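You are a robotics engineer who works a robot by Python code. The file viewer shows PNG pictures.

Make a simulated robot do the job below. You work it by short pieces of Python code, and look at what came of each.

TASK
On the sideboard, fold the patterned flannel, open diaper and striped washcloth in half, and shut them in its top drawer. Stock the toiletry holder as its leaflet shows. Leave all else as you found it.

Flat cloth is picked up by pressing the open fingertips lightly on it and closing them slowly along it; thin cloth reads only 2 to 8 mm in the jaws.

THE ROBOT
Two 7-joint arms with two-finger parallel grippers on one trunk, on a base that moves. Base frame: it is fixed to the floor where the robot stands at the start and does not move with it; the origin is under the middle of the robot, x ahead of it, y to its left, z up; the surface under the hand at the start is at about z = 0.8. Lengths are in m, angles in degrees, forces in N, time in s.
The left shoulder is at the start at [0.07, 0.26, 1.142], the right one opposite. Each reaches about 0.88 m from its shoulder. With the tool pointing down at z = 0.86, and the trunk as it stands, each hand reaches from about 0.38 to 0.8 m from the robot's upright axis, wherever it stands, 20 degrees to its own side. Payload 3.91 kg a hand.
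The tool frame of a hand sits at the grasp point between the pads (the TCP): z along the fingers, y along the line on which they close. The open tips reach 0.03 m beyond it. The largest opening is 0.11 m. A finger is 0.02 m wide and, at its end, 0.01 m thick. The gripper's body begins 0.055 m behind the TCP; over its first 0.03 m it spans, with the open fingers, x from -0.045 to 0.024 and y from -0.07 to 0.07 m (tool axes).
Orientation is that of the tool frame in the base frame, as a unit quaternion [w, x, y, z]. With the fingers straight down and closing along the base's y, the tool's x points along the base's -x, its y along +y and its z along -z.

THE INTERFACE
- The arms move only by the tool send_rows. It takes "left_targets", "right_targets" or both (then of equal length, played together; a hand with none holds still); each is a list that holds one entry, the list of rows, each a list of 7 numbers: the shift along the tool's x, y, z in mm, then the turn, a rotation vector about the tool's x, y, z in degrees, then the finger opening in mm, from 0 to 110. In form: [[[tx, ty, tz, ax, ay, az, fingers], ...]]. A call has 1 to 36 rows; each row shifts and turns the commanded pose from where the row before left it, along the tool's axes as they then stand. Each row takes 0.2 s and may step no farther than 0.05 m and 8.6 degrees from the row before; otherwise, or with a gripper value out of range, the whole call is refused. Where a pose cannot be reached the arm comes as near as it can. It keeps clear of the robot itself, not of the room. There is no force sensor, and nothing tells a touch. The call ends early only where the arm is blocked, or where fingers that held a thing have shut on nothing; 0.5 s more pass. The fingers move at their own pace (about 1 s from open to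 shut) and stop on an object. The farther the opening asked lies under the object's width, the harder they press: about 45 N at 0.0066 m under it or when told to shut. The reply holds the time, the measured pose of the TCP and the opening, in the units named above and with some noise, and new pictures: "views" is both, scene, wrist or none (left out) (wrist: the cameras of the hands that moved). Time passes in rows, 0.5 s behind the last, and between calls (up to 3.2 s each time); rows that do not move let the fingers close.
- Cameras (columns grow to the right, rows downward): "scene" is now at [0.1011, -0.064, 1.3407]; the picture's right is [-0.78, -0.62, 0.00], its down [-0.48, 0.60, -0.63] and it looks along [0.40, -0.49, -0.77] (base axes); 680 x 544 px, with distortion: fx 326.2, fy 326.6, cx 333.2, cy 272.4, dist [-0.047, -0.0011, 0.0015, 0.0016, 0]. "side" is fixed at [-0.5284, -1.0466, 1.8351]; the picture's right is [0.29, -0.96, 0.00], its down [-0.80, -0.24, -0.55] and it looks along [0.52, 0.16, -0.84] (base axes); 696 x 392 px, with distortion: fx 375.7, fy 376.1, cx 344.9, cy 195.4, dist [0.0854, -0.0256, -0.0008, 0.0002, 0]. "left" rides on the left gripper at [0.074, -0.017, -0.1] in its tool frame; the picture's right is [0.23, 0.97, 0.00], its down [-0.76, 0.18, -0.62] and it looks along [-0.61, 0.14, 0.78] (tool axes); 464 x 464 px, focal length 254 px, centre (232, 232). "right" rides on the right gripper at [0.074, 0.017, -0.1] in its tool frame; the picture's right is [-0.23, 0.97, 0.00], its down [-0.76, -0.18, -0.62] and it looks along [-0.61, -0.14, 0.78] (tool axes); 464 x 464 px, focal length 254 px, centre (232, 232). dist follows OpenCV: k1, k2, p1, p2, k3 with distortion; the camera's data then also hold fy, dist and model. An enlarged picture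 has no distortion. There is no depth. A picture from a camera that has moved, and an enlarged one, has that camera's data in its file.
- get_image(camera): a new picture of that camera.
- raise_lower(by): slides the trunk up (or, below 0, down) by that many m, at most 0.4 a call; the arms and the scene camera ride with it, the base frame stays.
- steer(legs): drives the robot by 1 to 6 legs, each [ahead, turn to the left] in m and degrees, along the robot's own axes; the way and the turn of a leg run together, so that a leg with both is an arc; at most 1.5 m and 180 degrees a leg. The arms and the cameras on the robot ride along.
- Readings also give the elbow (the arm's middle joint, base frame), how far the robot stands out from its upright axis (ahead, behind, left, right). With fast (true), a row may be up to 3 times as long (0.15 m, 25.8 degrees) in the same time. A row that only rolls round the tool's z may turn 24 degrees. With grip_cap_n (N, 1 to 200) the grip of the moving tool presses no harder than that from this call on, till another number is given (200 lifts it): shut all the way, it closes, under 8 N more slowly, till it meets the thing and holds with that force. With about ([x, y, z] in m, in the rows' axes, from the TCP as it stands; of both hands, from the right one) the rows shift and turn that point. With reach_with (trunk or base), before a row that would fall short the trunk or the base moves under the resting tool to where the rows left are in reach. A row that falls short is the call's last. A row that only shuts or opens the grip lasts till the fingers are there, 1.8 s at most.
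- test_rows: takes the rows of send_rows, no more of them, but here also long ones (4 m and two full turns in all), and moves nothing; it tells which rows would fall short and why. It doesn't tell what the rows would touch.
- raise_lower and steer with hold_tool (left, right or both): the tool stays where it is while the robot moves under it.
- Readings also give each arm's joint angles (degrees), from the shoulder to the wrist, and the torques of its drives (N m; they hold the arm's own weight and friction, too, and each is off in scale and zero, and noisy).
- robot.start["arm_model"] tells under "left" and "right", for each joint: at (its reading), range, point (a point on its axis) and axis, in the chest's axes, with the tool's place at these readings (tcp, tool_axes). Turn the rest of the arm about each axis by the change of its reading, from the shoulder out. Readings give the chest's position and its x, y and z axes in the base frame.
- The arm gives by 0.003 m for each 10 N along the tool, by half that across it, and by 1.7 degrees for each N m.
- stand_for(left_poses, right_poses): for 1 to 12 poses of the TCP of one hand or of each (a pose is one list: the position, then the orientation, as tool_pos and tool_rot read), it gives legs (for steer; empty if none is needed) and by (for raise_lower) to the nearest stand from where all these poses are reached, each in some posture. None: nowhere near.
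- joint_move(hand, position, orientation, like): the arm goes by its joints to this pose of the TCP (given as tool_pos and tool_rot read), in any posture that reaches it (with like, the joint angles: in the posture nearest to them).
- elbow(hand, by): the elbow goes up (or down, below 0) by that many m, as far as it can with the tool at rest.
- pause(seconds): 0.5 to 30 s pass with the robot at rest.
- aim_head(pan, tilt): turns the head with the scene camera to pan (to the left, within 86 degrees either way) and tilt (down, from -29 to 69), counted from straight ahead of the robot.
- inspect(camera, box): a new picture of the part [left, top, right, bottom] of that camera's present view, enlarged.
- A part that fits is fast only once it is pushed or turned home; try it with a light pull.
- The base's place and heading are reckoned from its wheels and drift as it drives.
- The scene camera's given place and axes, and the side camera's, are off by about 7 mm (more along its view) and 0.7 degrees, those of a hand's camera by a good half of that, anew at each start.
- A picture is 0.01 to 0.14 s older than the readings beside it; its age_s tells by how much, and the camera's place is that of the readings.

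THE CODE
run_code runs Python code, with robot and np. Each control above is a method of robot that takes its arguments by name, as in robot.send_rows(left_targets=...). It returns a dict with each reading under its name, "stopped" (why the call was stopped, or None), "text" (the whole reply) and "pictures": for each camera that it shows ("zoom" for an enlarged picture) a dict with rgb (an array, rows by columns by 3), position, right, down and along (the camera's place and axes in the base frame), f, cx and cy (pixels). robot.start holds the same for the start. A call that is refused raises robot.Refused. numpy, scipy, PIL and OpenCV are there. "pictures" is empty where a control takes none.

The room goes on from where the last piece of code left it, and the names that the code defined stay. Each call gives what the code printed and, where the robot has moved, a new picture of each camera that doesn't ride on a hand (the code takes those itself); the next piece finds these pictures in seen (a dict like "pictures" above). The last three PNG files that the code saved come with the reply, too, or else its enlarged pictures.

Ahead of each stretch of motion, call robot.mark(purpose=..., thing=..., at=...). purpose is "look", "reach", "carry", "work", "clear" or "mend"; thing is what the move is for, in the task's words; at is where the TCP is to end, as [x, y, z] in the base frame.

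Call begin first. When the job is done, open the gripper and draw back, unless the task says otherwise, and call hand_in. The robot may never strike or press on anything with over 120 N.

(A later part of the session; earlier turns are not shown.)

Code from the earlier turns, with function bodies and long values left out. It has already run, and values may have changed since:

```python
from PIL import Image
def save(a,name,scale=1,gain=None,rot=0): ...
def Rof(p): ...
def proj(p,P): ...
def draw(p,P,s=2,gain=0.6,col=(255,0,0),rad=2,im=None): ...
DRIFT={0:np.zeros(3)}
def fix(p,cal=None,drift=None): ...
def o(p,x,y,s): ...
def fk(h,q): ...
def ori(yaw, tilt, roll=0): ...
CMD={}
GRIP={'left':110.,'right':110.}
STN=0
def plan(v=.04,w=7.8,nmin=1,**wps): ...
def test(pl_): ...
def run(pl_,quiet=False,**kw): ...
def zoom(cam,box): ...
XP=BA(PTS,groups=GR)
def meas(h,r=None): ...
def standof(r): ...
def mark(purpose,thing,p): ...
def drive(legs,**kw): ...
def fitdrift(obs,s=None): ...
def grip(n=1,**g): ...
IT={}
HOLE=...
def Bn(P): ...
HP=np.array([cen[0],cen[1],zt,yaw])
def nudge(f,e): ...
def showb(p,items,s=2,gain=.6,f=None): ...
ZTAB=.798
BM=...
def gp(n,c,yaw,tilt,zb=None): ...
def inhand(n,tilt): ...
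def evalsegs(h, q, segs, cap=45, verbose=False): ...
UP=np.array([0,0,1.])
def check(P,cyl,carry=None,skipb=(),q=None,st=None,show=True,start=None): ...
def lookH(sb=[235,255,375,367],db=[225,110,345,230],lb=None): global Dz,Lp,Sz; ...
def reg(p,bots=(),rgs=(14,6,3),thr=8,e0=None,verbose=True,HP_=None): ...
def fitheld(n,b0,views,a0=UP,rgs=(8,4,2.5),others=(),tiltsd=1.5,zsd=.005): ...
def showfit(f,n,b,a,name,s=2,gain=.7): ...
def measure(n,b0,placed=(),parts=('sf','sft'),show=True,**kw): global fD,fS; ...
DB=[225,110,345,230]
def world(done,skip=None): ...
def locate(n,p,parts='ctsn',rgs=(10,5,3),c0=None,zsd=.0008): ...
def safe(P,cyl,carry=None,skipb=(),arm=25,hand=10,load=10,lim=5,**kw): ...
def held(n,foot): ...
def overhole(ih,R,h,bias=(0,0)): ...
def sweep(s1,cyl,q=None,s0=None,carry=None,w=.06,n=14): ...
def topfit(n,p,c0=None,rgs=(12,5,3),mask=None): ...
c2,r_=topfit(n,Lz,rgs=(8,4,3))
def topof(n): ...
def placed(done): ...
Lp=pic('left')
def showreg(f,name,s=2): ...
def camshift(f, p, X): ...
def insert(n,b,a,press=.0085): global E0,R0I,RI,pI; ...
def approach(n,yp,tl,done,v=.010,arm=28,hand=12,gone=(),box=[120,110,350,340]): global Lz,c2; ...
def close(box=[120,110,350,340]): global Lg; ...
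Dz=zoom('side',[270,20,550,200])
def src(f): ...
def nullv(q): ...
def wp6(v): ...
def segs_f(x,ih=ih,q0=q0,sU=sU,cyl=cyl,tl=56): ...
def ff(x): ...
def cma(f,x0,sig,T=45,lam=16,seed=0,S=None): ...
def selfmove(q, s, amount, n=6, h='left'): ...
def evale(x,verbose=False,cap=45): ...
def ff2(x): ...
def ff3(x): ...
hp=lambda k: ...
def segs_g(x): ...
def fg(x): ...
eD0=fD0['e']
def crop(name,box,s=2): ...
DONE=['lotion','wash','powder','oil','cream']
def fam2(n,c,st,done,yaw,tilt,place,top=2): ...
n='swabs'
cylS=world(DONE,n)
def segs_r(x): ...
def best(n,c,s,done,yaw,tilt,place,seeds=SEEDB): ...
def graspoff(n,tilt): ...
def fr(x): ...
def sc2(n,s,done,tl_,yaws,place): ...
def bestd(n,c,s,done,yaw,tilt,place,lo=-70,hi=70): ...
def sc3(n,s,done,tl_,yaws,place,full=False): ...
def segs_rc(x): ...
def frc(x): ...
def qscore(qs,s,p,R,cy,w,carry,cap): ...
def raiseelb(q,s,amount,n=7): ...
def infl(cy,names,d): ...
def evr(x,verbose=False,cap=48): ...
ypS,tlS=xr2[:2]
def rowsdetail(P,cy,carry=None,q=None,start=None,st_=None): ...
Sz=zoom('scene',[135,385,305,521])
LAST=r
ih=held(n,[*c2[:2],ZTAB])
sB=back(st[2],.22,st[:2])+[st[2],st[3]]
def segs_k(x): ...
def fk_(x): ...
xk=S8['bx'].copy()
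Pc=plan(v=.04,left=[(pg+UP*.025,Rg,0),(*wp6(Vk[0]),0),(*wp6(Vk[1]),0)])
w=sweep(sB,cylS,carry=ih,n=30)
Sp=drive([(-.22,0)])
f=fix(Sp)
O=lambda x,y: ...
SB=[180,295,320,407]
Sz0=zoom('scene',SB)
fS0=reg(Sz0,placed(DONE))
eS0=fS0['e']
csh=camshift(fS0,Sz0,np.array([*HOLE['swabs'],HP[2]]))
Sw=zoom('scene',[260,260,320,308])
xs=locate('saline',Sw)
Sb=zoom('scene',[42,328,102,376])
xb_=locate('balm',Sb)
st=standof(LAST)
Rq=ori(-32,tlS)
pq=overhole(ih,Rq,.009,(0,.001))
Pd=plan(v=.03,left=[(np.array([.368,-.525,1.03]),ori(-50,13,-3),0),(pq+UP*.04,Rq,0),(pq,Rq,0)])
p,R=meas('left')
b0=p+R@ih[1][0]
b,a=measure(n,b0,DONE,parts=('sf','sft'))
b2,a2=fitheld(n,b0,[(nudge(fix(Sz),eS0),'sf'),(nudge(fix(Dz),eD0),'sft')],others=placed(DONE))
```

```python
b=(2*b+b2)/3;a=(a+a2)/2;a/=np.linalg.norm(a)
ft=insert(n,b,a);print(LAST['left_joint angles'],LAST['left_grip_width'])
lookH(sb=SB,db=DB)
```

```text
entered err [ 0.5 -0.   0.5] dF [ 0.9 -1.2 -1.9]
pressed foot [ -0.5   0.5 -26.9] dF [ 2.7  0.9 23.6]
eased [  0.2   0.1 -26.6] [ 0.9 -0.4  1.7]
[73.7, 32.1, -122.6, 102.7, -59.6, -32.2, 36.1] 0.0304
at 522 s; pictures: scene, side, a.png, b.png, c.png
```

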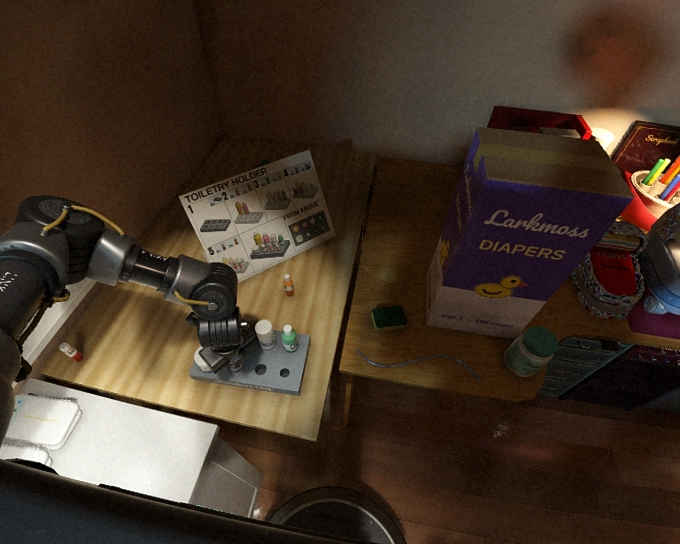

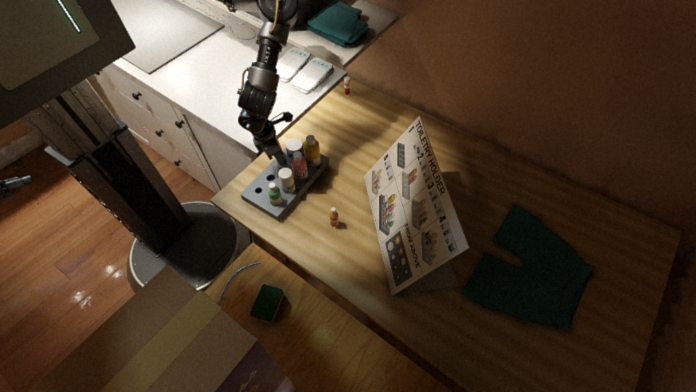

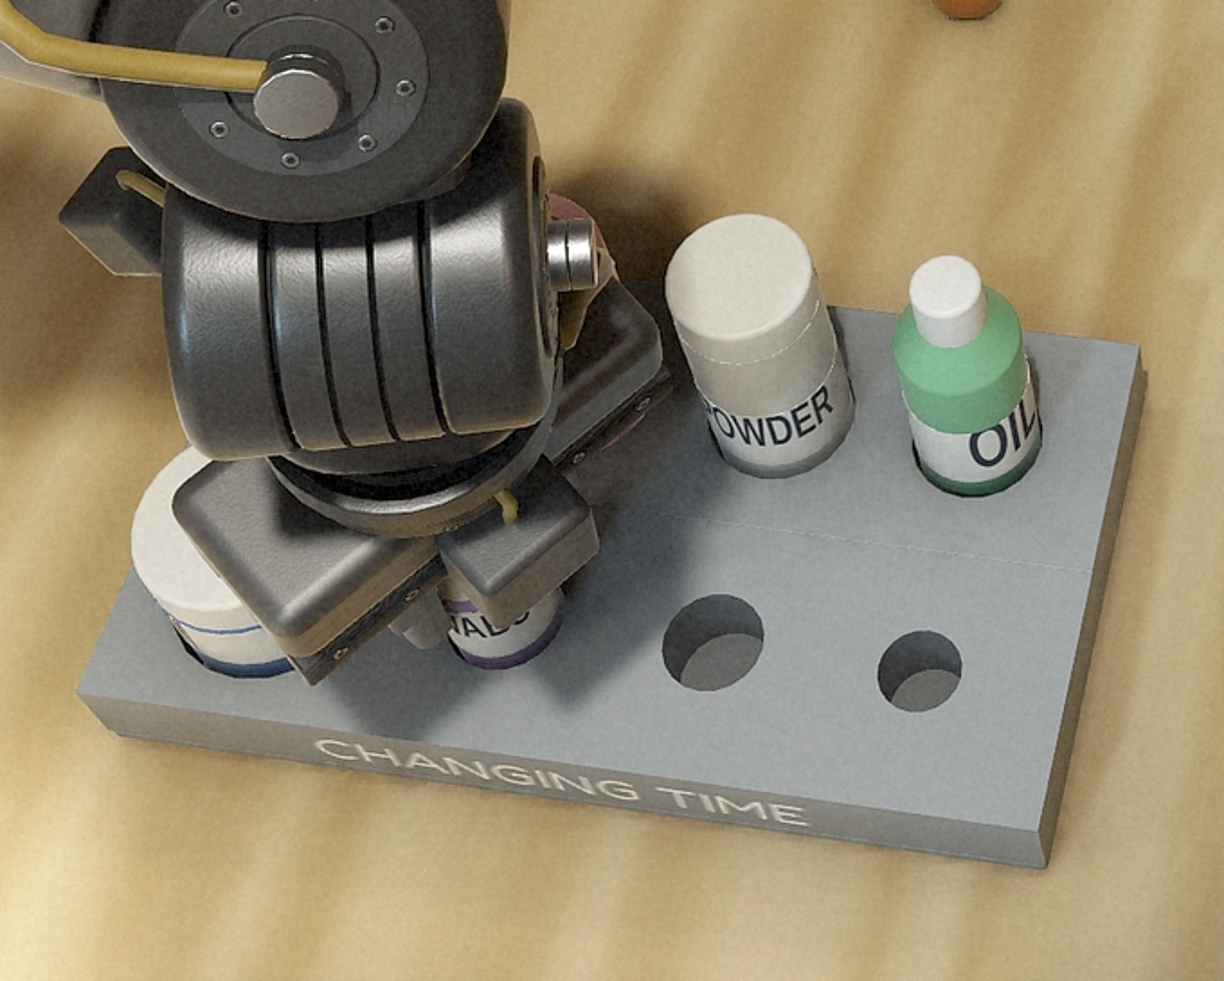

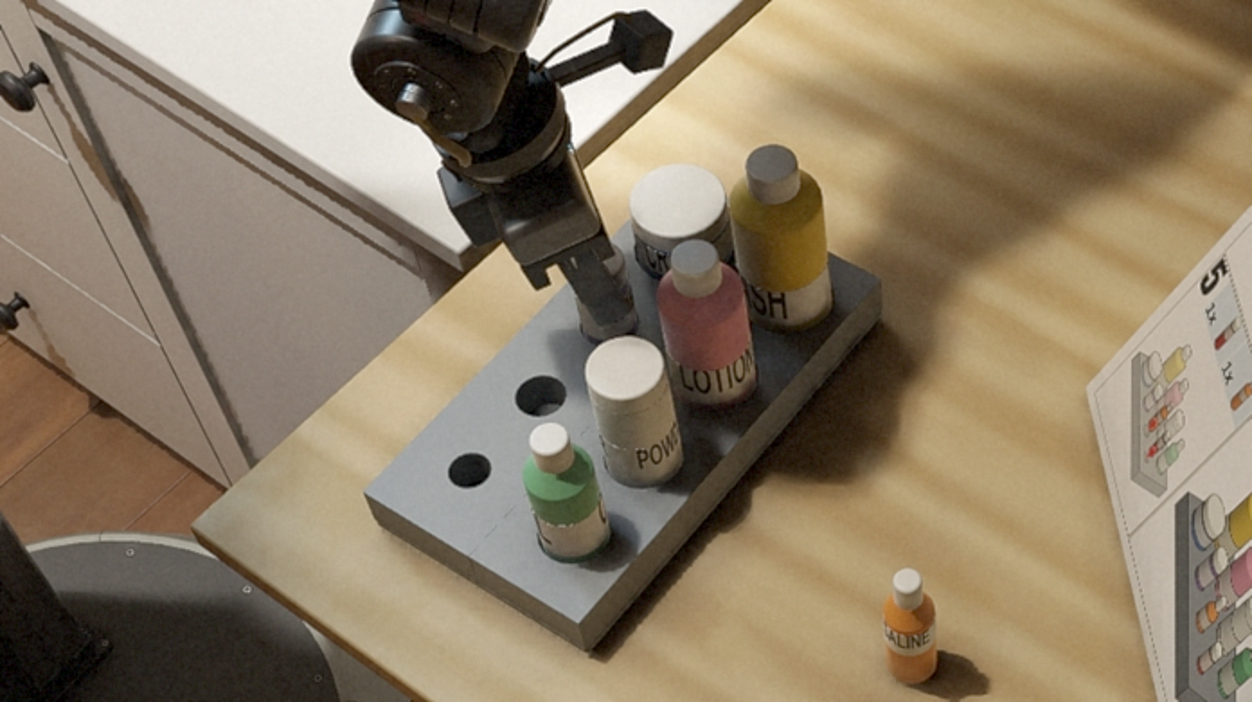

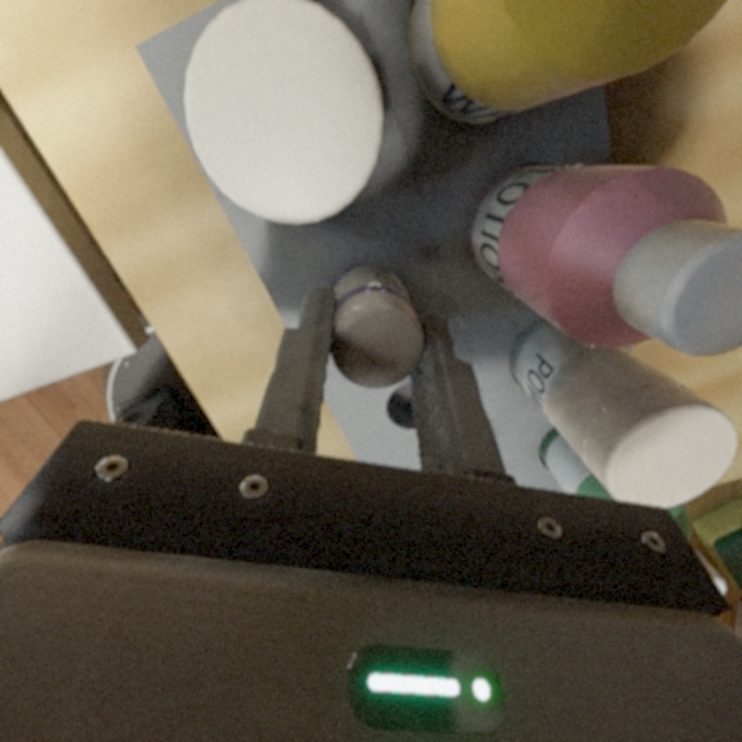

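```python
DONE=['lotion','wash','powder','oil','cream','swabs'];n='saline';st=standof(LAST);qA=np.array(LAST['left_joint angles']);pA,RA=CMD['left'];cylA=world(DONE);cylS=world(DONE,n);BK=['wash','lotion','powder','oil']
def evs(x,verbose=False,cap=55,ret=False):
    yp_,tl_,amt,yq_=x[:4];V=np.reshape(x[4:],(-1,6));pg,Rg=gp(n,IT[n][:2],yp_,tl_);ih_=(n,inhand(n,tl_));Rq=ori(yq_,tl_);pq=overhole(ih_,Rq,.009)
    c0,w0,T0,Q0=evalsegs('left',qA,[dict(name='up',st=st,cyl=world(DONE,'swabs'),w=.042,n=1,wps=[(pA+UP*.045,RA)])],cap=cap)
    c1,w1,T1,Q=evalsegs('left',Q0[-1],[dict(name='out',st=st,cyl=infl(cylA,BK,.006),w=.046,n=14,wps=[wp6(V[0]),(pg+UP*.05,Rg)])],cap=cap,verbose=verbose)
    qs,p,R=raiseelb(Q[-1],st,-amt);c2,m=qscore(qs,st,p,R,cylA,.046,None,cap);z=[fk('left',q)[2][3][2] for q in [Q[-1]]+qs];c2+=np.clip(np.diff(z)+.004,0,None).sum()*2000
    if verbose:print('    elbow',np.round(z,3),qs[-1].round(),m)
    c3,w3,T3,Q3=evalsegs('left',qs[-1],[dict(name='down',st=st,cyl=cylS,w=.046,n=2,wps=[(pg,Rg)]),dict(name='lift',st=st,cyl=cylS,w=.015,n=1,wps=[(pg+UP*.03,Rg)],carry=ih_,skipb=('tab',)),
       dict(name='carry',st=st,cyl=infl(cylS,BK,.008),w=.015,n=16,wps=[wp6(V[1]),wp6(V[2]),(pq+UP*.03,Rq)],carry=ih_),dict(name='insert',st=st,cyl=cylS,w=.027,n=2,wps=[(pq-UP*.036,Rq)])],cap=cap,verbose=verbose)
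    if ret:return Q3[-1]
    return c1+c2+c3+(T1+T3)*.5+max(0,-40-Q3[-1][2])*2+(np.clip(abs(V[1:,4]-tl_)-8,0,None)**2).sum()*.1+(np.clip(abs(V[1:,5])-8,0,None)**2).sum()*.1
x0=np.r_[-75,28,150,-72,[.34,-.62,1.01,-55,20,0],[.315,-.70,1.02,-74,28,0],[.31,-.55,1.03,-72,30,0]]
print(evs(x0,True))
S9=cma(evs,x0,np.r_[8,4,12,6,[.015,.02,.012,8,4,4]*3],T=150);xs_=S9['bx'].copy();print(S9['k'],S9['bf'],xs_.round(3).tolist());evs(xs_,True)
```

```text
out [-87.16   1.41] [  80.   15. -125.   64.  -41.  -19.  -25.] worst 45 lim5 elb [ 0.41 -0.53  1.33]
    elbow [-0.08  -0.108 -0.137 -0.166 -0.196 -0.225 -0.251 -0.273] [  39.   13.  -30.   65.  -34.  -68. -110.] (np.float64(97.99298735060508), 'lim5')
    down [-87.16   1.41] [  39.   13.  -37.   56.  -26.  -59. -112.] worst 90 arm-lotion elb [ 0.39 -0.42  1.14]
    lift [-87.16   1.41] [  39.   14.  -33.   62.  -31.  -64. -110.] worst 110 lim2 elb [ 0.4  -0.42  1.14]
    carry [-87.16   1.41] [  -2.   -5.   10.  123.  -69.  -97. -109.] worst 2 load-powder elb [ 0.29 -0.19  1.03]
    insert [-87.16   1.41] [ 13.  29. -37. 111. -67. -81. -56.] worst 27 lim5 elb [ 0.49 -0.26  1.08]
533.8156146163732
105 27.998021952644955 [-89.01, 27.791, 189.131, -79.419, 0.323, -0.633, 1.002, -75.233, 16.708, -9.238, 0.348, -0.771, 1.035, -65.277, 35.719, -5.063, 0.266, -0.586, 1.058, -89.742, 34.51, -4.847]
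    out [-87.16   1.41] [  80.   19. -124.   66.  -34.  -16.  -42.] worst 52 lim5 elb [ 0.43 -0.52  1.33]
    elbow [-0.079 -0.115 -0.153 -0.191 -0.228 -0.261 -0.287 -0.304] [  32.    6.  -11.   68.  -22.  -70. -150.] (np.float64(65.03623013890882), 'lim7')
    down [-87.16   1.41] [  32.    7.  -16.   59.  -18.  -60. -151.] worst 62 lim7 elb [ 0.36 -0.39  1.11]
    lift [-87.16   1.41] [  32.    7.  -13.   65.  -21.  -66. -150.] worst 65 lim7 elb [ 0.36 -0.39  1.11]
    carry [-87.16   1.41] [  -5.   13.  -14.  125.  -12.  -91. -142.] worst 46 lim4 elb [ 0.39 -0.16  1.04]
    insert [-87.16   1.41] [  -2.   25.  -30.  115.  -10.  -79. -125.] worst 66 hand-swabs elb [ 0.46 -0.18  1.06]
at 522 s; pictures: none, as the robot has not moved
```

```python
def evs2(x):
    c=evs(x,cap=52);return c
def evs(x,verbose=False,cap=52,ret=False):
    yp_,tl_,amt,yq_=x[:4];V=np.reshape(x[4:],(-1,6));pg,Rg=gp(n,IT[n][:2],yp_,tl_);ih_=(n,inhand(n,tl_));Rq=ori(yq_,tl_);pq=overhole(ih_,Rq,.009)
    c0,w0,T0,Q0=evalsegs('left',qA,[dict(name='up',st=st,cyl=world(DONE,'swabs'),w=.042,n=1,wps=[(pA+UP*.045,RA)])],cap=cap)
    c1,w1,T1,Q=evalsegs('left',Q0[-1],[dict(name='out',st=st,cyl=infl(cylA,BK,.006),w=.046,n=14,wps=[wp6(V[0]),(pg+UP*.055,Rg)])],cap=cap,verbose=verbose)
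    qs,p,R=raiseelb(Q[-1],st,-amt);c2,m=qscore(qs,st,p,R,cylA,.046,None,cap);z=[fk('left',q)[2][3][2] for q in [Q[-1]]+qs];c2+=np.clip(np.diff(z)+.008,0,None).sum()*2000
    if verbose:print('    elbow',np.round(z,3),qs[-1].round(),m)
    c3,w3,T3,Q3=evalsegs('left',qs[-1],[dict(name='down',st=st,cyl=cylS,w=.046,n=2,wps=[(pg,Rg)]),dict(name='lift',st=st,cyl=cylS,w=.015,n=1,wps=[(pg+UP*.03,Rg)],carry=ih_,skipb=('tab',)),
       dict(name='carry',st=st,cyl=infl(cylS,BK,.008),w=.015,n=16,wps=[wp6(V[1]),wp6(V[2]),(pq+UP*.03,Rq)],carry=ih_),dict(name='insert',st=st,cyl=cylS,w=.027,n=2,wps=[(pq-UP*.036,Rq)])],cap=cap,verbose=verbose)
    if ret:return Q3[-1]
    return c1+c2+c3+(T1+T3)*.5+max(0,-40-Q3[-1][2])*2+(np.clip(abs(V[1:,4]-tl_)-10,0,None)**2).sum()*.1+(np.clip(abs(V[1:,5])-8,0,None)**2).sum()*.1+max(0,-66-Q3[-1][5])**2*.3
x0=xs_.copy();x0[:4]=[-85,36,175,-100];x0[10:]=[.33,-.75,1.03,-80,42,-5,.28,-.56,1.05,-100,42,-6]
print(evs(x0,True))
S9=cma(evs,x0,np.r_[8,3,10,6,[.015,.02,.012,8,4,4]*3],T=180);xs_=S9['bx'].copy();print(S9['k'],S9['bf'],xs_.round(3).tolist());evs(xs_,True)
```

```text
out [-87.16   1.41] [  80.   21. -126.   73.  -29.  -28.  -37.] worst 51 hand-lotion elb [ 0.44 -0.52  1.33]
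    elbow [-0.081 -0.118 -0.157 -0.196 -0.234 -0.268 -0.295 -0.315] [  29.   10.  -20.   74.  -13.  -64. -145.] (np.float64(79.8865033239064), 'lim7')
    down [-87.16   1.41] [  29.   10.  -24.   64.   -8.  -54. -146.] worst 55 arm-lotion elb [ 0.38 -0.37  1.09]
    lift [-87.16   1.41] [  29.   10.  -22.   70.  -11.  -59. -145.] worst 77 arm-lotion elb [ 0.38 -0.37  1.09]
    carry [-87.16   1.41] [  -4.    3.   16.  124.  -84.  -71. -118.] worst -6 arm-chest elb [ 0.34 -0.17  1.03]
    insert [-87.16   1.41] [ -14.   -1.    9.  115.  -32.  -63. -168.] worst 13 lim7 elb [ 0.31 -0.11  1.03]
3794.6869115404243
123 20.737066663461476 [-63.258, 35.704, 159.475, -90.448, 0.31, -0.664, 1.005, -83.385, 26.497, -30.028, 0.235, -0.675, 1.016, -73.377, 32.421, -3.048, 0.205, -0.601, 1.031, -86.892, 32.247, -7.657]
    out [-87.16   1.41] [  79.   12. -125.   64.  -47.  -30.  -10.] worst 51 hand-lotion elb [ 0.38 -0.53  1.32]
    elbow [-0.086 -0.116 -0.147 -0.179 -0.21  -0.239 -0.262 -0.281] [  37.   15.  -42.   70.  -11.  -72. -110.] (np.float64(100.25550451077368), 'lim5')
    down [-87.16   1.41] [  38.   13.  -47.   59.   -6.  -63. -108.] worst 78 arm-lotion elb [ 0.39 -0.41  1.13]
    lift [-87.16   1.41] [  38.   14.  -45.   66.   -9.  -68. -109.] worst 98 arm-lotion elb [ 0.4  -0.41  1.13]
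    carry [-87.16   1.41] [ -10.   11.   -5.  126.  -30.  -77. -142.] worst 50 lim4 elb [ 0.38 -0.13  1.04]
    insert [-87.16   1.41] [  -9.   25.  -27.  116.    3.  -65. -150.] worst 67 lim7 elb [ 0.46 -0.14  1.06]
at 522 s; pictures: none, as the robot has not moved
```

```python
ypS,tlS,amt,yqS=xs_[:4];V=np.reshape(xs_[4:],(-1,6)).copy();pg,Rg=gp(n,IT[n][:2],ypS,tlS)
g0=GRIP['left'];GRIP['left']=42
for v0 in ([.325,-.635,1.012,-62,22,-12],V[0]):
    Pa=plan(v=.035,left=[(pA+UP*.05,RA,42),(*wp6(v0),46),(pg+UP*.055,Rg,46)]);qq=rowsdetail(Pa,cylA);qs,p,R=raiseelb(qq,st,-amt);print(qs[-1].round())
GRIP['left']=g0
```

```text
0 [ 0.364 -0.523  0.914] [  76.   33. -122.  106.  -62.  -32.   38.] {'hand-swabs': 15}
1 [ 0.364 -0.523  0.946] [  79.   33. -121.  110.  -66.  -30.   42.] {'hand-swabs': 16, 'lim5': 18, 'hand-lotion': 22}
2 [ 0.358 -0.538  0.973] [  83.   33. -121.  114.  -68.  -31.   41.] {'hand-lotion': 25, 'lim5': 16}
3 [ 0.348 -0.563  0.991] [  85.   31. -121.  113.  -69.  -31.   38.] {'hand-lotion': 27, 'lim5': 15}
4 [ 0.337 -0.591  1.003] [  87.   29. -120.  110.  -69.  -30.   34.] {'lim5': 15}
5 [ 0.328 -0.621  1.011] [  88.   28. -119.  106.  -67.  -30.   27.] {'lim5': 16}
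6 [ 0.322 -0.653  1.011] [  88.   25. -119.  100.  -64.  -31.   20.] {'lim5': 18}
7 [ 0.316 -0.684  1.006] [  87.   22. -120.   94.  -62.  -31.   14.] {}
8 [ 0.312 -0.715  0.996] [  86.   19. -122.   86.  -58.  -31.    8.] {}
9 [ 0.309 -0.744  0.981] [  84.   16. -123.   78.  -54.  -31.    1.] {}
10 [ 0.308 -0.77   0.963] [  82.   13. -125.   69.  -49.  -30.   -5.] {}
11 [ 0.307 -0.783  0.952] [  80.   11. -127.   65.  -46.  -29.   -8.] {}
[  38.   15.  -42.   70.  -13.  -72. -107.]
0 [ 0.364 -0.523  0.914] [  76.   33. -122.  105.  -62.  -32.   38.] {'hand-swabs': 15}
1 [ 0.364 -0.523  0.946] [  79.   33. -121.  110.  -66.  -30.   42.] {'hand-swabs': 16, 'lim5': 18, 'hand-lotion': 22}
2 [ 0.356 -0.537  0.969] [  82.   34. -121.  114.  -66.  -33.   40.] {'hand-lotion': 25, 'lim5': 18}
3 [ 0.343 -0.563  0.983] [  84.   33. -120.  113.  -65.  -35.   35.] {'hand-lotion': 28}
4 [ 0.331 -0.591  0.993] [  85.   32. -119.  111.  -63.  -35.   30.] {'hand-lotion': 27}
5 [ 0.32 -0.62  1.  ] [  85.   31. -118.  108.  -60.  -35.   23.] {'hand-lotion': 28}
6 [ 0.311 -0.651  1.005] [  86.   30. -118.  104.  -55.  -35.   15.] {}
7 [ 0.309 -0.683  1.004] [  86.   28. -119.   98.  -53.  -35.    8.] {}
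8 [ 0.308 -0.714  0.995] [  85.   23. -120.   89.  -52.  -34.    4.] {}
9 [ 0.307 -0.743  0.98 ] [  83.   19. -122.   80.  -51.  -33.   -2.] {}
10 [ 0.307 -0.77   0.962] [  81.   14. -124.   70.  -48.  -31.   -7.] {}
11 [ 0.307 -0.783  0.952] [  79.   12. -125.   64.  -46.  -30.  -10.] {}
[  37.   15.  -42.   70.  -11.  -72. -109.]
at 522 s; pictures: none, as the robot has not moved
```

```python
mark('clear','swabs',pA+UP*.05)
run(grip(left=42),quiet=True)
Pa=plan(v=.035,left=[(pA+UP*.05,RA,42),(*wp6([.325,-.635,1.012,-62,22,-12]),46),(pg+UP*.055,Rg,46)]);safe(Pa,cylA,arm=40,hand=12)
run({'left':Pa['left'][:2]},quiet=True);mark('reach','saline',pg);run({'left':Pa['left'][2:]},quiet=True)
q=np.array(LAST['left_joint angles']);st=standof(LAST);print(q,st)
qs,p,R=raiseelb(q,st,-amt,n=10);dz=fk('left',qs[-1])[2][3][2]-fk('left',q)[2][3][2];sc_=qscore(qs,st,p,R,cylA,.046,None,48);print(qs[-1].round(),dz,sc_);assert sc_[1][0]>45
r=robot.elbow(hand='left',by=float(dz));LAST=r;print(r['stopped'],r['left_joint angles'],(meas('left')[0]-CMD['left'][0])*1000,standof(r))
Lz=zoom('left',[120,110,350,340]);c,r_=topfit(n,Lz,rgs=(12,6,3));x=locate(n,Lz)
save(showb(Lz,{n:x},s=1.4),'a.png')
```

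```text
12 rows; q [  80.   11. -127.   65.  -46.  -29.   -8.] maxdq 9 {'lim5': 15, 'hand-swabs': 15, 'lim3': 20, 'hand-lotion': 22}
[  78.8   12.2 -123.7   63.7  -46.2  -29.9  -11.3] [0.04965414949660289, -0.11223239897549445, -87.16001086688445, 1.4094]
[  37.   14.  -40.   69.   -9.  -72. -112.] -0.19323947572522815 (np.float64(0.0), (np.float64(102.31107473736836), 'lim5'))
None [37.6, 14.6, -40.9, 69.6, -12.6, -71.8, -108.5] [ 0.4393 -1.0979 -1.5791] [0.049376072844081145, -0.1123449750623082, -87.16001086688445, 1.4084]
  circle [ 0.3099 -0.7906] z 0.882 dia 15.9 n 71 med 0.31
  located saline [ 0.3098 -0.791   0.7988] moved [-1.8  0.8  0.8] n 91 med 0.35
at 529 s; pictures: scene, side, a.png
```

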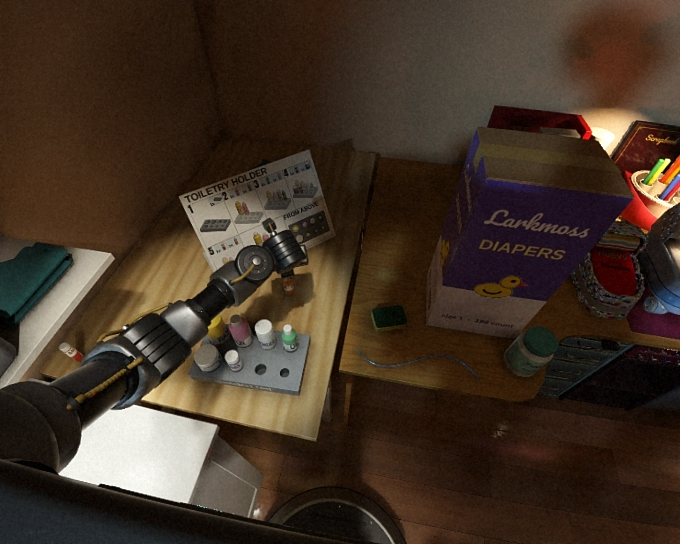

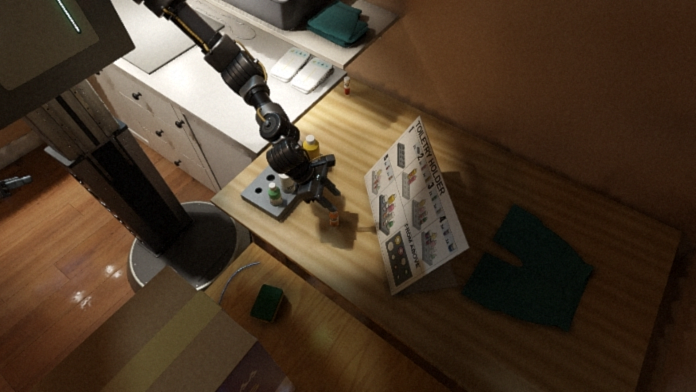

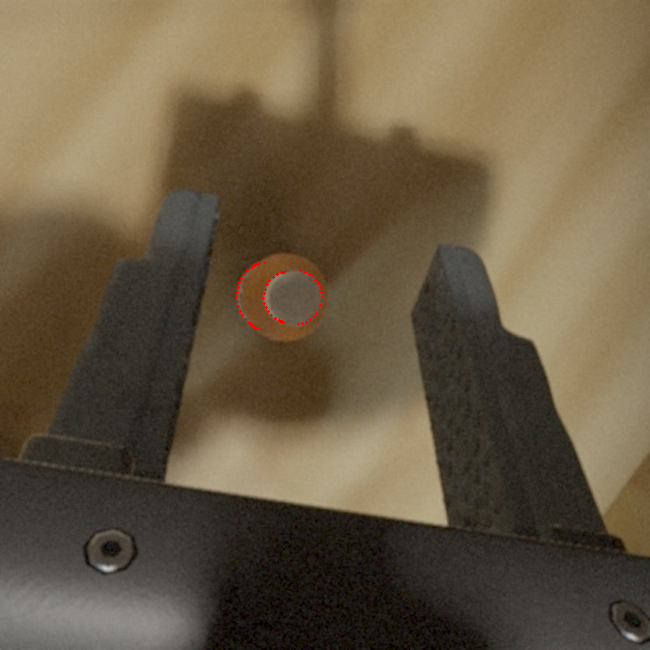

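```python
IT[n][:2]=[.3099,-.7908]
off=approach(n,ypS,tlS,DONE,v=.014,arm=28,hand=10)
print(LAST['left_joint angles'])
```

```text
5 rows; q [  38.   13.  -48.   60.   -7.  -63. -107.] maxdq 4 {'lim2': 36}
  left tip [ 0.3098 -0.7909  0.8674] err [ 0.5 -1.  -1.4] dF [-0.2  0.9  1.6] grip 0.0454
  circle [ 0.3095 -0.791 ] z 0.882 dia 15.1 n 60 med 0.33
top in tool [-1.   0.4 16.6] want [-0.9 -0.1 18.4]
[38.2, 13.3, -47.9, 59.3, -7.8, -62.5, -106.7]
at 530 s; pictures: scene, side, a.png
```

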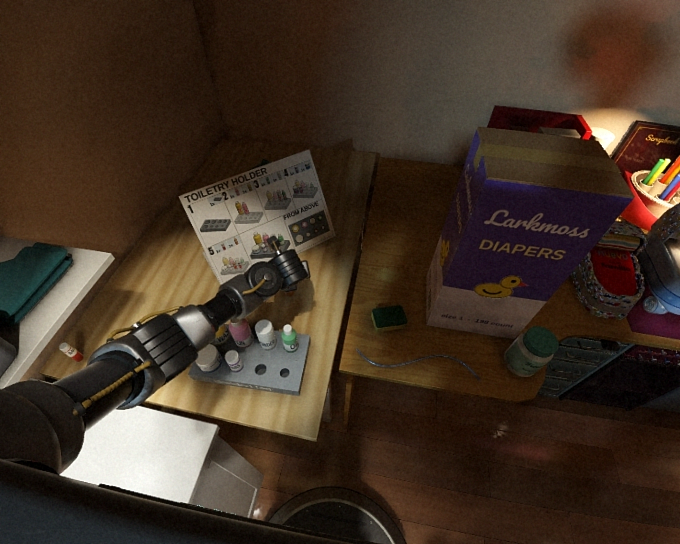

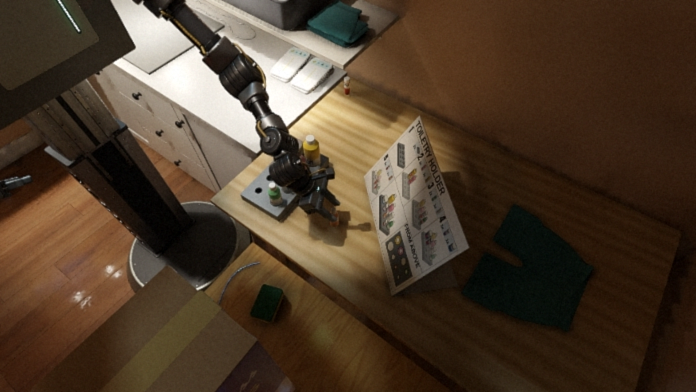

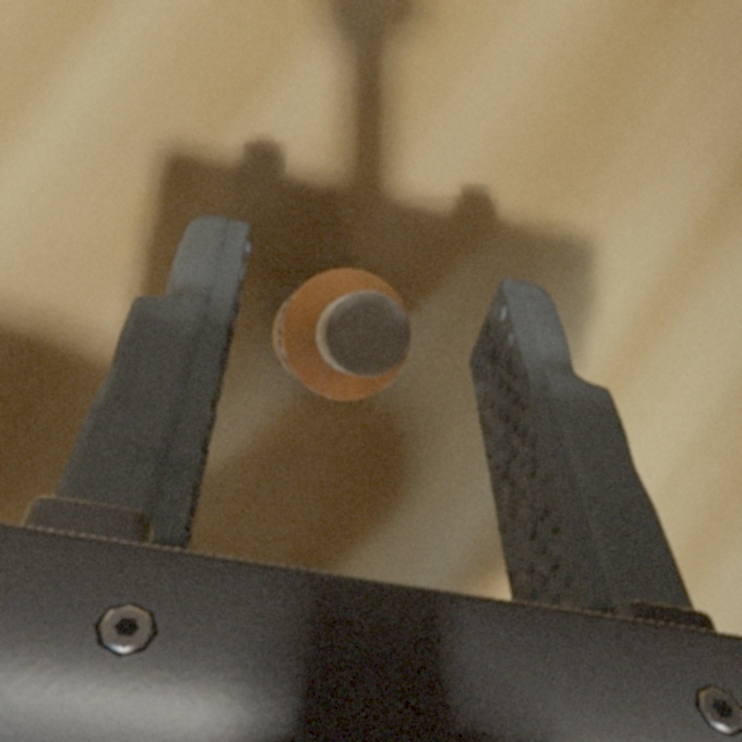

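```python
close();ih=held(n,[*c2[:2],ZTAB]);ih[1][0][1]=0;print(ih)
pg,Rg=CMD['left'];Rq=ori(yqS,tlS);pq=overhole(ih,Rq,.009,(-.001,.001))
for v1,v2 in ((V[1],V[2]),([.27,-.70,1.02,-73,35,-3],[.245,-.57,1.035,-87,36,-7])):
    Pc=plan(v=.035,left=[(pg+UP*.035,Rg,0),(*wp6(v1),0),(*wp6(v2),0),(pq+UP*.03,Rq,0),(pq,Rq,0)]);qq=rowsdetail(Pc,cylS,ih)
    check({'left':[(pq-UP*.037,Rq,27)]},cylS,q=qq,start=(pq,Rq))
```

```text
grip 0.0141 err [-0.1 -1.3  0.7] [38.4, 13.2, -48.0, 59.4, -7.6, -63.0, -106.4]
('saline', (array([-0.051 ,  0.    ,  0.0867]), array([ 0.5808,  0.0021, -0.8141])))
0 [ 0.305 -0.782  0.914] [  38.   14.  -47.   63.   -9.  -66. -107.] {'load-tab': -2}
1 [ 0.303 -0.779  0.946] [  37.   15.  -42.   70.  -13.  -71. -107.] {'load-tab': 20}
2 [ 0.29  -0.761  0.97 ] [  35.   15.  -38.   78.  -17.  -77. -108.] {}
3 [ 0.274 -0.738  0.987] [  32.   14.  -34.   86.  -20.  -83. -109.] {}
4 [ 0.258 -0.714  1.   ] [  28.   13.  -32.   93.  -21.  -88. -110.] {}
5 [ 0.242 -0.687  1.012] [  25.   11.  -30.   99.  -22.  -92. -111.] {}
6 [ 0.227 -0.659  1.021] [  21.    9.  -28.  106.  -24.  -95. -114.] {}
7 [ 0.213 -0.631  1.027] [  17.    8.  -27.  112.  -25.  -97. -117.] {'lim6': 18, 'load-oil': 28}
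8 [ 0.205 -0.599  1.031] [  12.    6.  -24.  118.  -25.  -98. -123.] {'arm-chest': 57, 'lim6': 17, 'load-oil': 27}
9 [ 0.222 -0.573  1.025] [   7.    8.  -22.  123.  -26.  -96. -126.] {'lim6': 18, 'load-oil': 22}
10 [ 0.247 -0.553  1.017] [   1.    9.  -18.  126.  -25.  -93. -132.] {'lim4': 18, 'load-oil': 20}
11 [ 0.274 -0.537  1.005] [  -4.   10.  -12.  128.  -23.  -88. -140.] {'lim4': 16, 'load-oil': 28}
12 [ 0.299 -0.524  0.989] [ -10.    7.   -5.  128.  -21.  -82. -151.] {'lim4': 16}
13 [ 0.307 -0.52   0.959] [ -10.   18.  -14.  124.  -14.  -75. -147.] {'lim4': 17, 'load-holder': 19}
14 [ 0.307 -0.52   0.943] [ -10.   22.  -20.  122.   -5.  -72. -149.] {'load-holder': 3}
1 rows; q [ -10.   23.  -25.  116.    4.  -65. -152.] maxdq 12 {'lim7': 20, 'hand-swabs': 24}
0 [ 0.305 -0.782  0.914] [  38.   14.  -47.   63.   -9.  -66. -107.] {'load-tab': -2}
1 [ 0.304 -0.779  0.948] [  37.   15.  -42.   70.  -13.  -71. -107.] {'load-tab': 20}
2 [ 0.296 -0.763  0.976] [  35.   16.  -38.   79.  -17.  -77. -108.] {}
3 [ 0.285 -0.74   0.998] [  31.   15.  -33.   88.  -20.  -83. -109.] {}
4 [ 0.274 -0.713  1.015] [  27.   14.  -29.   96.  -23.  -88. -111.] {}
5 [ 0.265 -0.682  1.024] [  22.   13.  -26.  104.  -25.  -91. -114.] {}
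6 [ 0.257 -0.65   1.029] [  18.   12.  -23.  111.  -26.  -93. -117.] {'load-oil': 30}
7 [ 0.251 -0.617  1.032] [  13.   11.  -22.  118.  -27.  -94. -119.] {'load-oil': 6}
8 [ 0.246 -0.584  1.035] [   7.   10.  -20.  124.  -27.  -95. -123.] {'load-oil': 5}
9 [ 0.254 -0.554  1.029] [   1.   10.  -17.  128.  -26.  -93. -130.] {'lim4': 16, 'load-oil': 10}
10 [ 0.277 -0.536  1.013] [  -4.   10.  -12.  130.  -23.  -88. -139.] {'lim4': 14, 'load-oil': 27}
11 [ 0.3   -0.524  0.991] [ -10.    8.   -5.  129.  -22.  -82. -150.] {'lim4': 15}
12 [ 0.307 -0.52   0.96 ] [ -10.   18.  -14.  124.  -15.  -75. -146.] {'lim4': 17, 'load-holder': 19}
13 [ 0.307 -0.52   0.943] [  -9.   22.  -21.  122.   -5.  -72. -148.] {'load-holder': 3}
1 rows; q [  -9.   24.  -26.  116.    4.  -65. -152.] maxdq 13 {'lim7': 20, 'hand-swabs': 24}
at 531 s; pictures: scene, side, a.png
```

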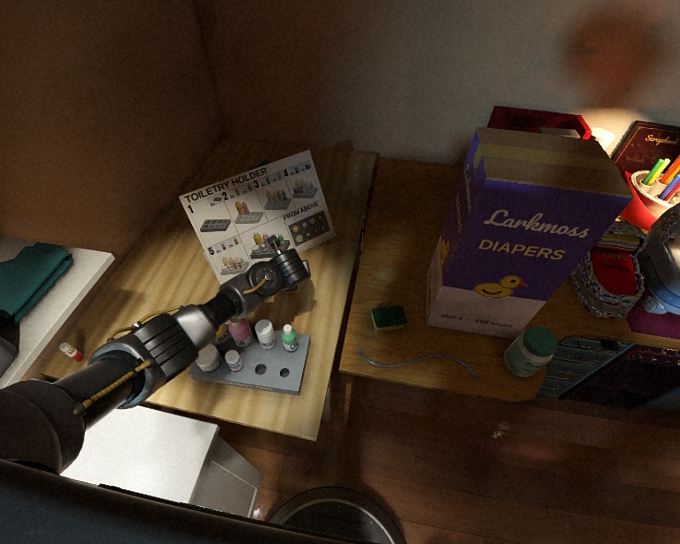

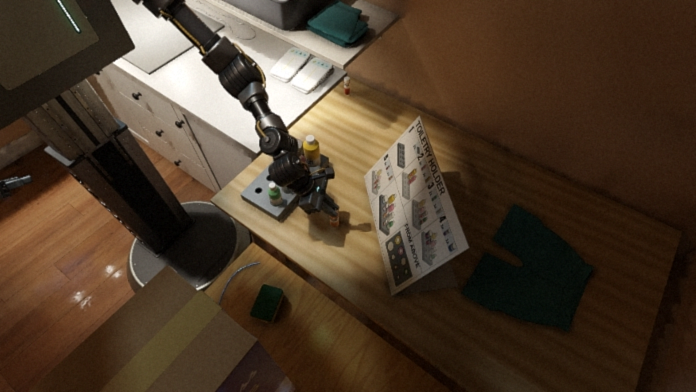

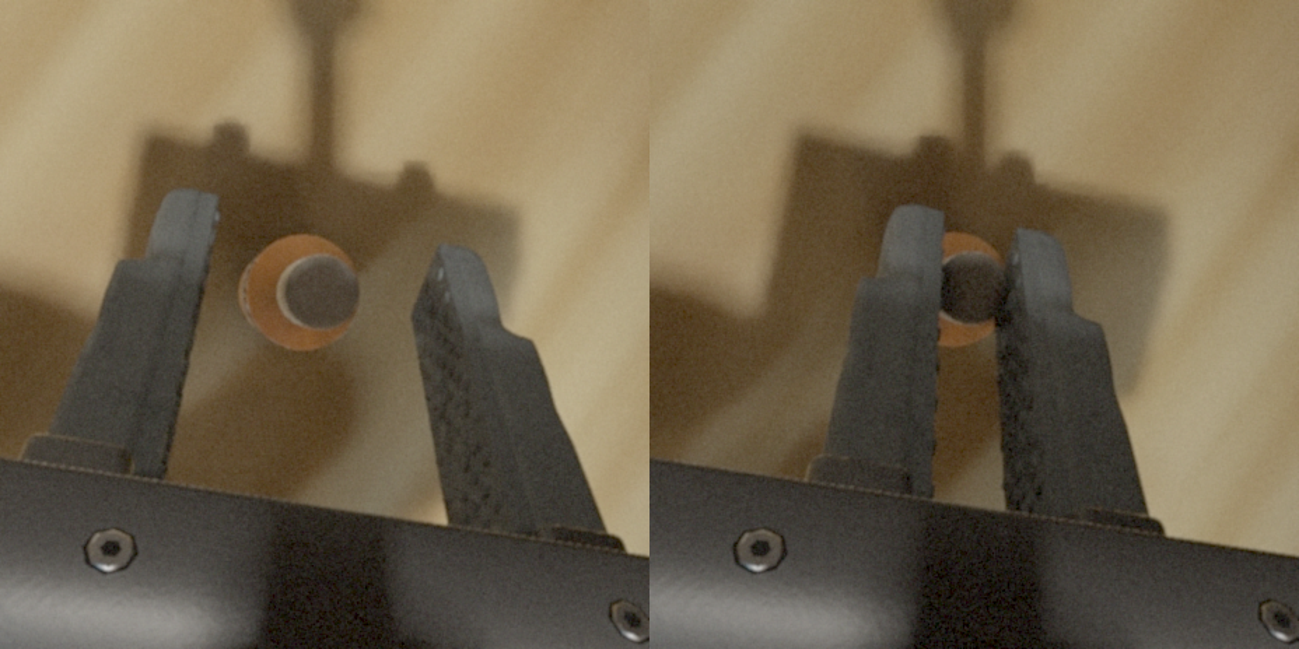

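```python
v2=V[2].copy();v2[1:3]=[-.592,1.04]
Pc=plan(v=.035,left=[(pg+UP*.035,Rg,0),(*wp6(V[1]),0),(*wp6(v2),0),(pq+UP*.035,Rq,0),(pq,Rq,0)]);safe(Pc,cylS,ih,skipb=('holder','tab'),arm=35,hand=15,load=22);test(Pc)
mark('carry','saline',pq);run(Pc,quiet=True);print(LAST['left_joint angles'],LAST['left_grip_width'])
lookH(sb=SB,db=DB)
p,R=meas('left');b0=p+R@ih[1][0];print(((b0-[*HOLE[n],HP[2]])*1000).round(1),R@ih[1][1])
```

```text
15 rows; q [ -11.   18.  -17.  122.   -4.  -72. -154.] maxdq 18 {'lim7': 14, 'lim4': 15, 'lim6': 15, 'load-oil': 27, 'load-swabs': 33, 'lim2': 37, 'load-powder': 37, 'hand-swabs': 38, 'arm-chest': 54}
test: every row is in reach
[-9.6, 21.6, -20.0, 121.5, -5.5, -71.5, -148.4] 0.0139
[-0.8 -0.2  8. ] [-0.0027  0.0014  1.    ]
at 535 s; pictures: scene, side, a.png, b.png, c.png
```

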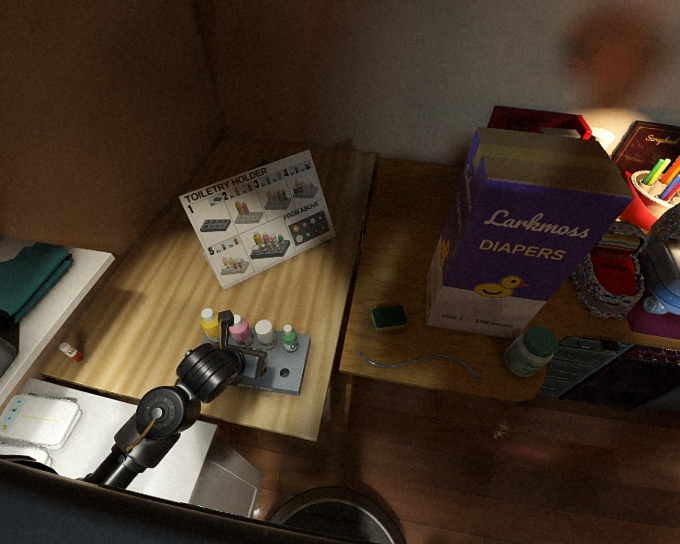

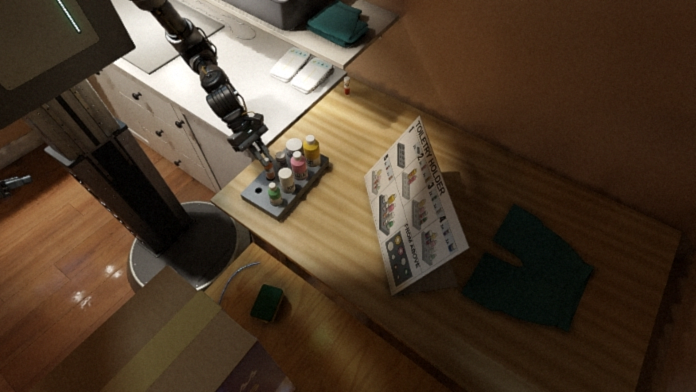

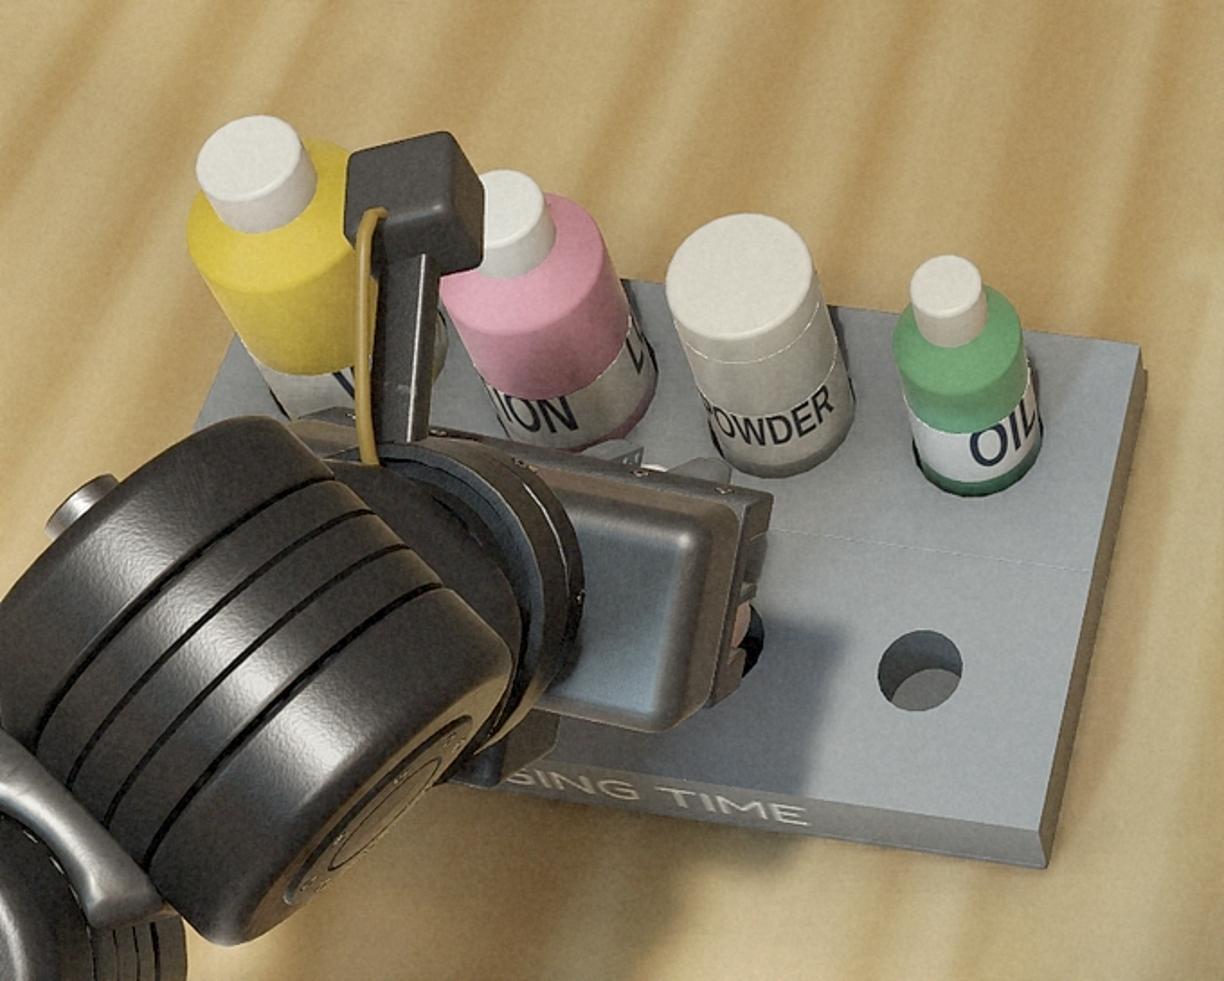

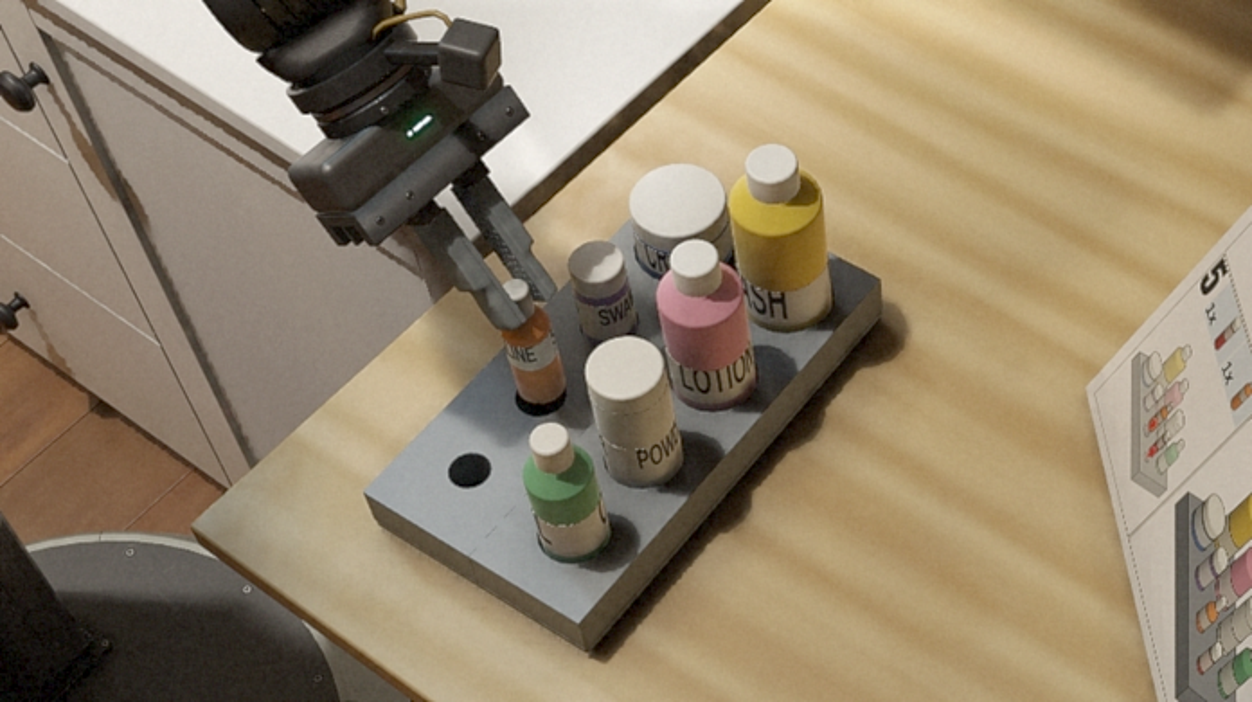

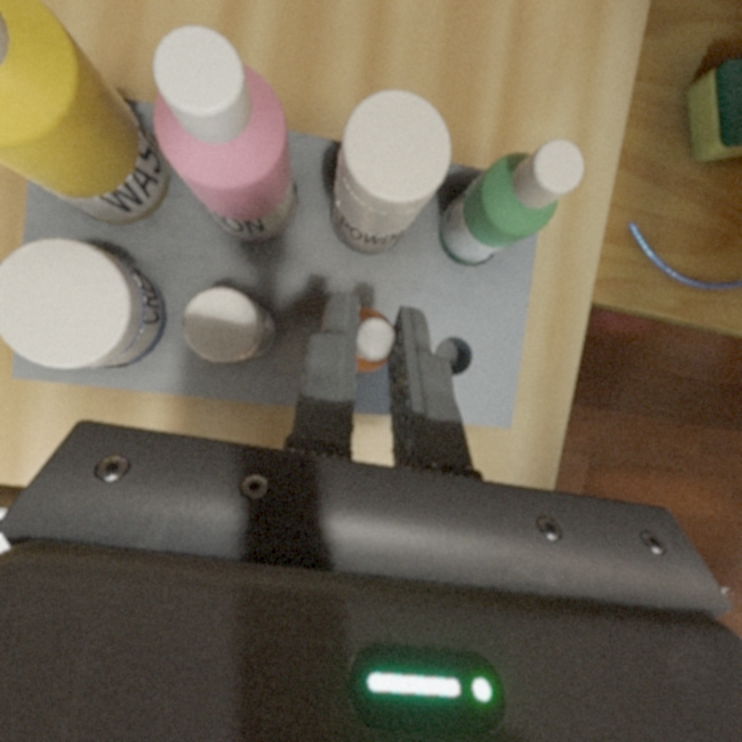

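```python
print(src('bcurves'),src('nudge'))
Lz2=zoom('left',[100,70,360,330]);bots=[(n,b0)]+placed(DONE)
fL=reg(Lp,bots);fL2=reg(Lz2,bots,e0=fL['e'],rgs=(6,4,2.5));print(camshift(fL,Lp,np.array([*HOLE[n],HP[2]])),camshift(fL2,Lz2,np.array([*HOLE[n],HP[2]])))
Lz3=zoom('left',[192,172,272,252]);print(np.round(Rof(Lz3)-Rof(Lp),4).max());fL3=nudge(fix(Lz3),fL['e'])
fD=reg(Dz,bots);b,a=fitheld(n,b0,[(fD,'sft')],others=bots[1:],zsd=.0007,tiltsd=.7)
b1,a1=fitheld(n,b0,[(nudge(fix(Dz),eD0),'sft')],others=bots[1:],zsd=.0007,tiltsd=.7)
showreg(fL,'a.png',1.8)
ang=np.arange(40)*2*np.pi/40;U=np.stack([np.cos(ang),np.sin(ang),0*ang],1)
im=draw(fL3,Bn(np.vstack([b+a*BM[n][4]+U*BM[n][1],b+a*(BM[n][0]-.001)+U*BM[n][2]])),1.6,.6,rad=1);im=draw(fL3,Bn(np.array([*HOLE[n],HP[2]])+U*.0145),1.6,.6,col=(0,255,255),rad=1,im=im);Image.fromarray(im).save('c.png')
showfit(fD,n,b,a,'b.png',1.8);crop('b.png',(440,250,640,450),4)
```

```text
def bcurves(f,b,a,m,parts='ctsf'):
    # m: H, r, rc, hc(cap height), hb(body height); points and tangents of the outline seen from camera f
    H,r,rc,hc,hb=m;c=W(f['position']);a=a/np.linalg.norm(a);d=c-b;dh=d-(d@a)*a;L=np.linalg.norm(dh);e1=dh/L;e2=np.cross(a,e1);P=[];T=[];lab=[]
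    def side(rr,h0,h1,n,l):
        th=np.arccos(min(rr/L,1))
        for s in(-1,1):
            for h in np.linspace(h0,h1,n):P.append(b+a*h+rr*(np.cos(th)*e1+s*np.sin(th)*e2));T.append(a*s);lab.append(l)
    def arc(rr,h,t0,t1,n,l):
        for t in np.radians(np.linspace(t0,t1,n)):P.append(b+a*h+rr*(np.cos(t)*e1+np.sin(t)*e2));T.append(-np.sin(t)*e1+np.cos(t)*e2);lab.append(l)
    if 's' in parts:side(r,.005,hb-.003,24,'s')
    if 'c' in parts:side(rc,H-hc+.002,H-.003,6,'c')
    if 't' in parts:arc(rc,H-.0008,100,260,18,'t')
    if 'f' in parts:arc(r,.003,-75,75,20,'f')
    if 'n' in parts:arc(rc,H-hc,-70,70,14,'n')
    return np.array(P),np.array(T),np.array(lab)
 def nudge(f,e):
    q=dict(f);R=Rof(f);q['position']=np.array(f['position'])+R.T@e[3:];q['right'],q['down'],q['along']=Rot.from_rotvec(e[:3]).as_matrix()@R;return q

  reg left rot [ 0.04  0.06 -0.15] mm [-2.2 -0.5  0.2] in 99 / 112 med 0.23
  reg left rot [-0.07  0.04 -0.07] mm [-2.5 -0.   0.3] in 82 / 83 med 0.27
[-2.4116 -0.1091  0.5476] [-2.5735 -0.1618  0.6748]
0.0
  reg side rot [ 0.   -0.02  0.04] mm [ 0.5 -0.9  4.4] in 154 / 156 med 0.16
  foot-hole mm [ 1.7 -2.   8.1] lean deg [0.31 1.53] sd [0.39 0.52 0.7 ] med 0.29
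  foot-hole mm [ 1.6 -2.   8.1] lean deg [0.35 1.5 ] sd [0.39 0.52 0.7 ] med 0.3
at 535 s; pictures: a.png, c.png, b.png
```

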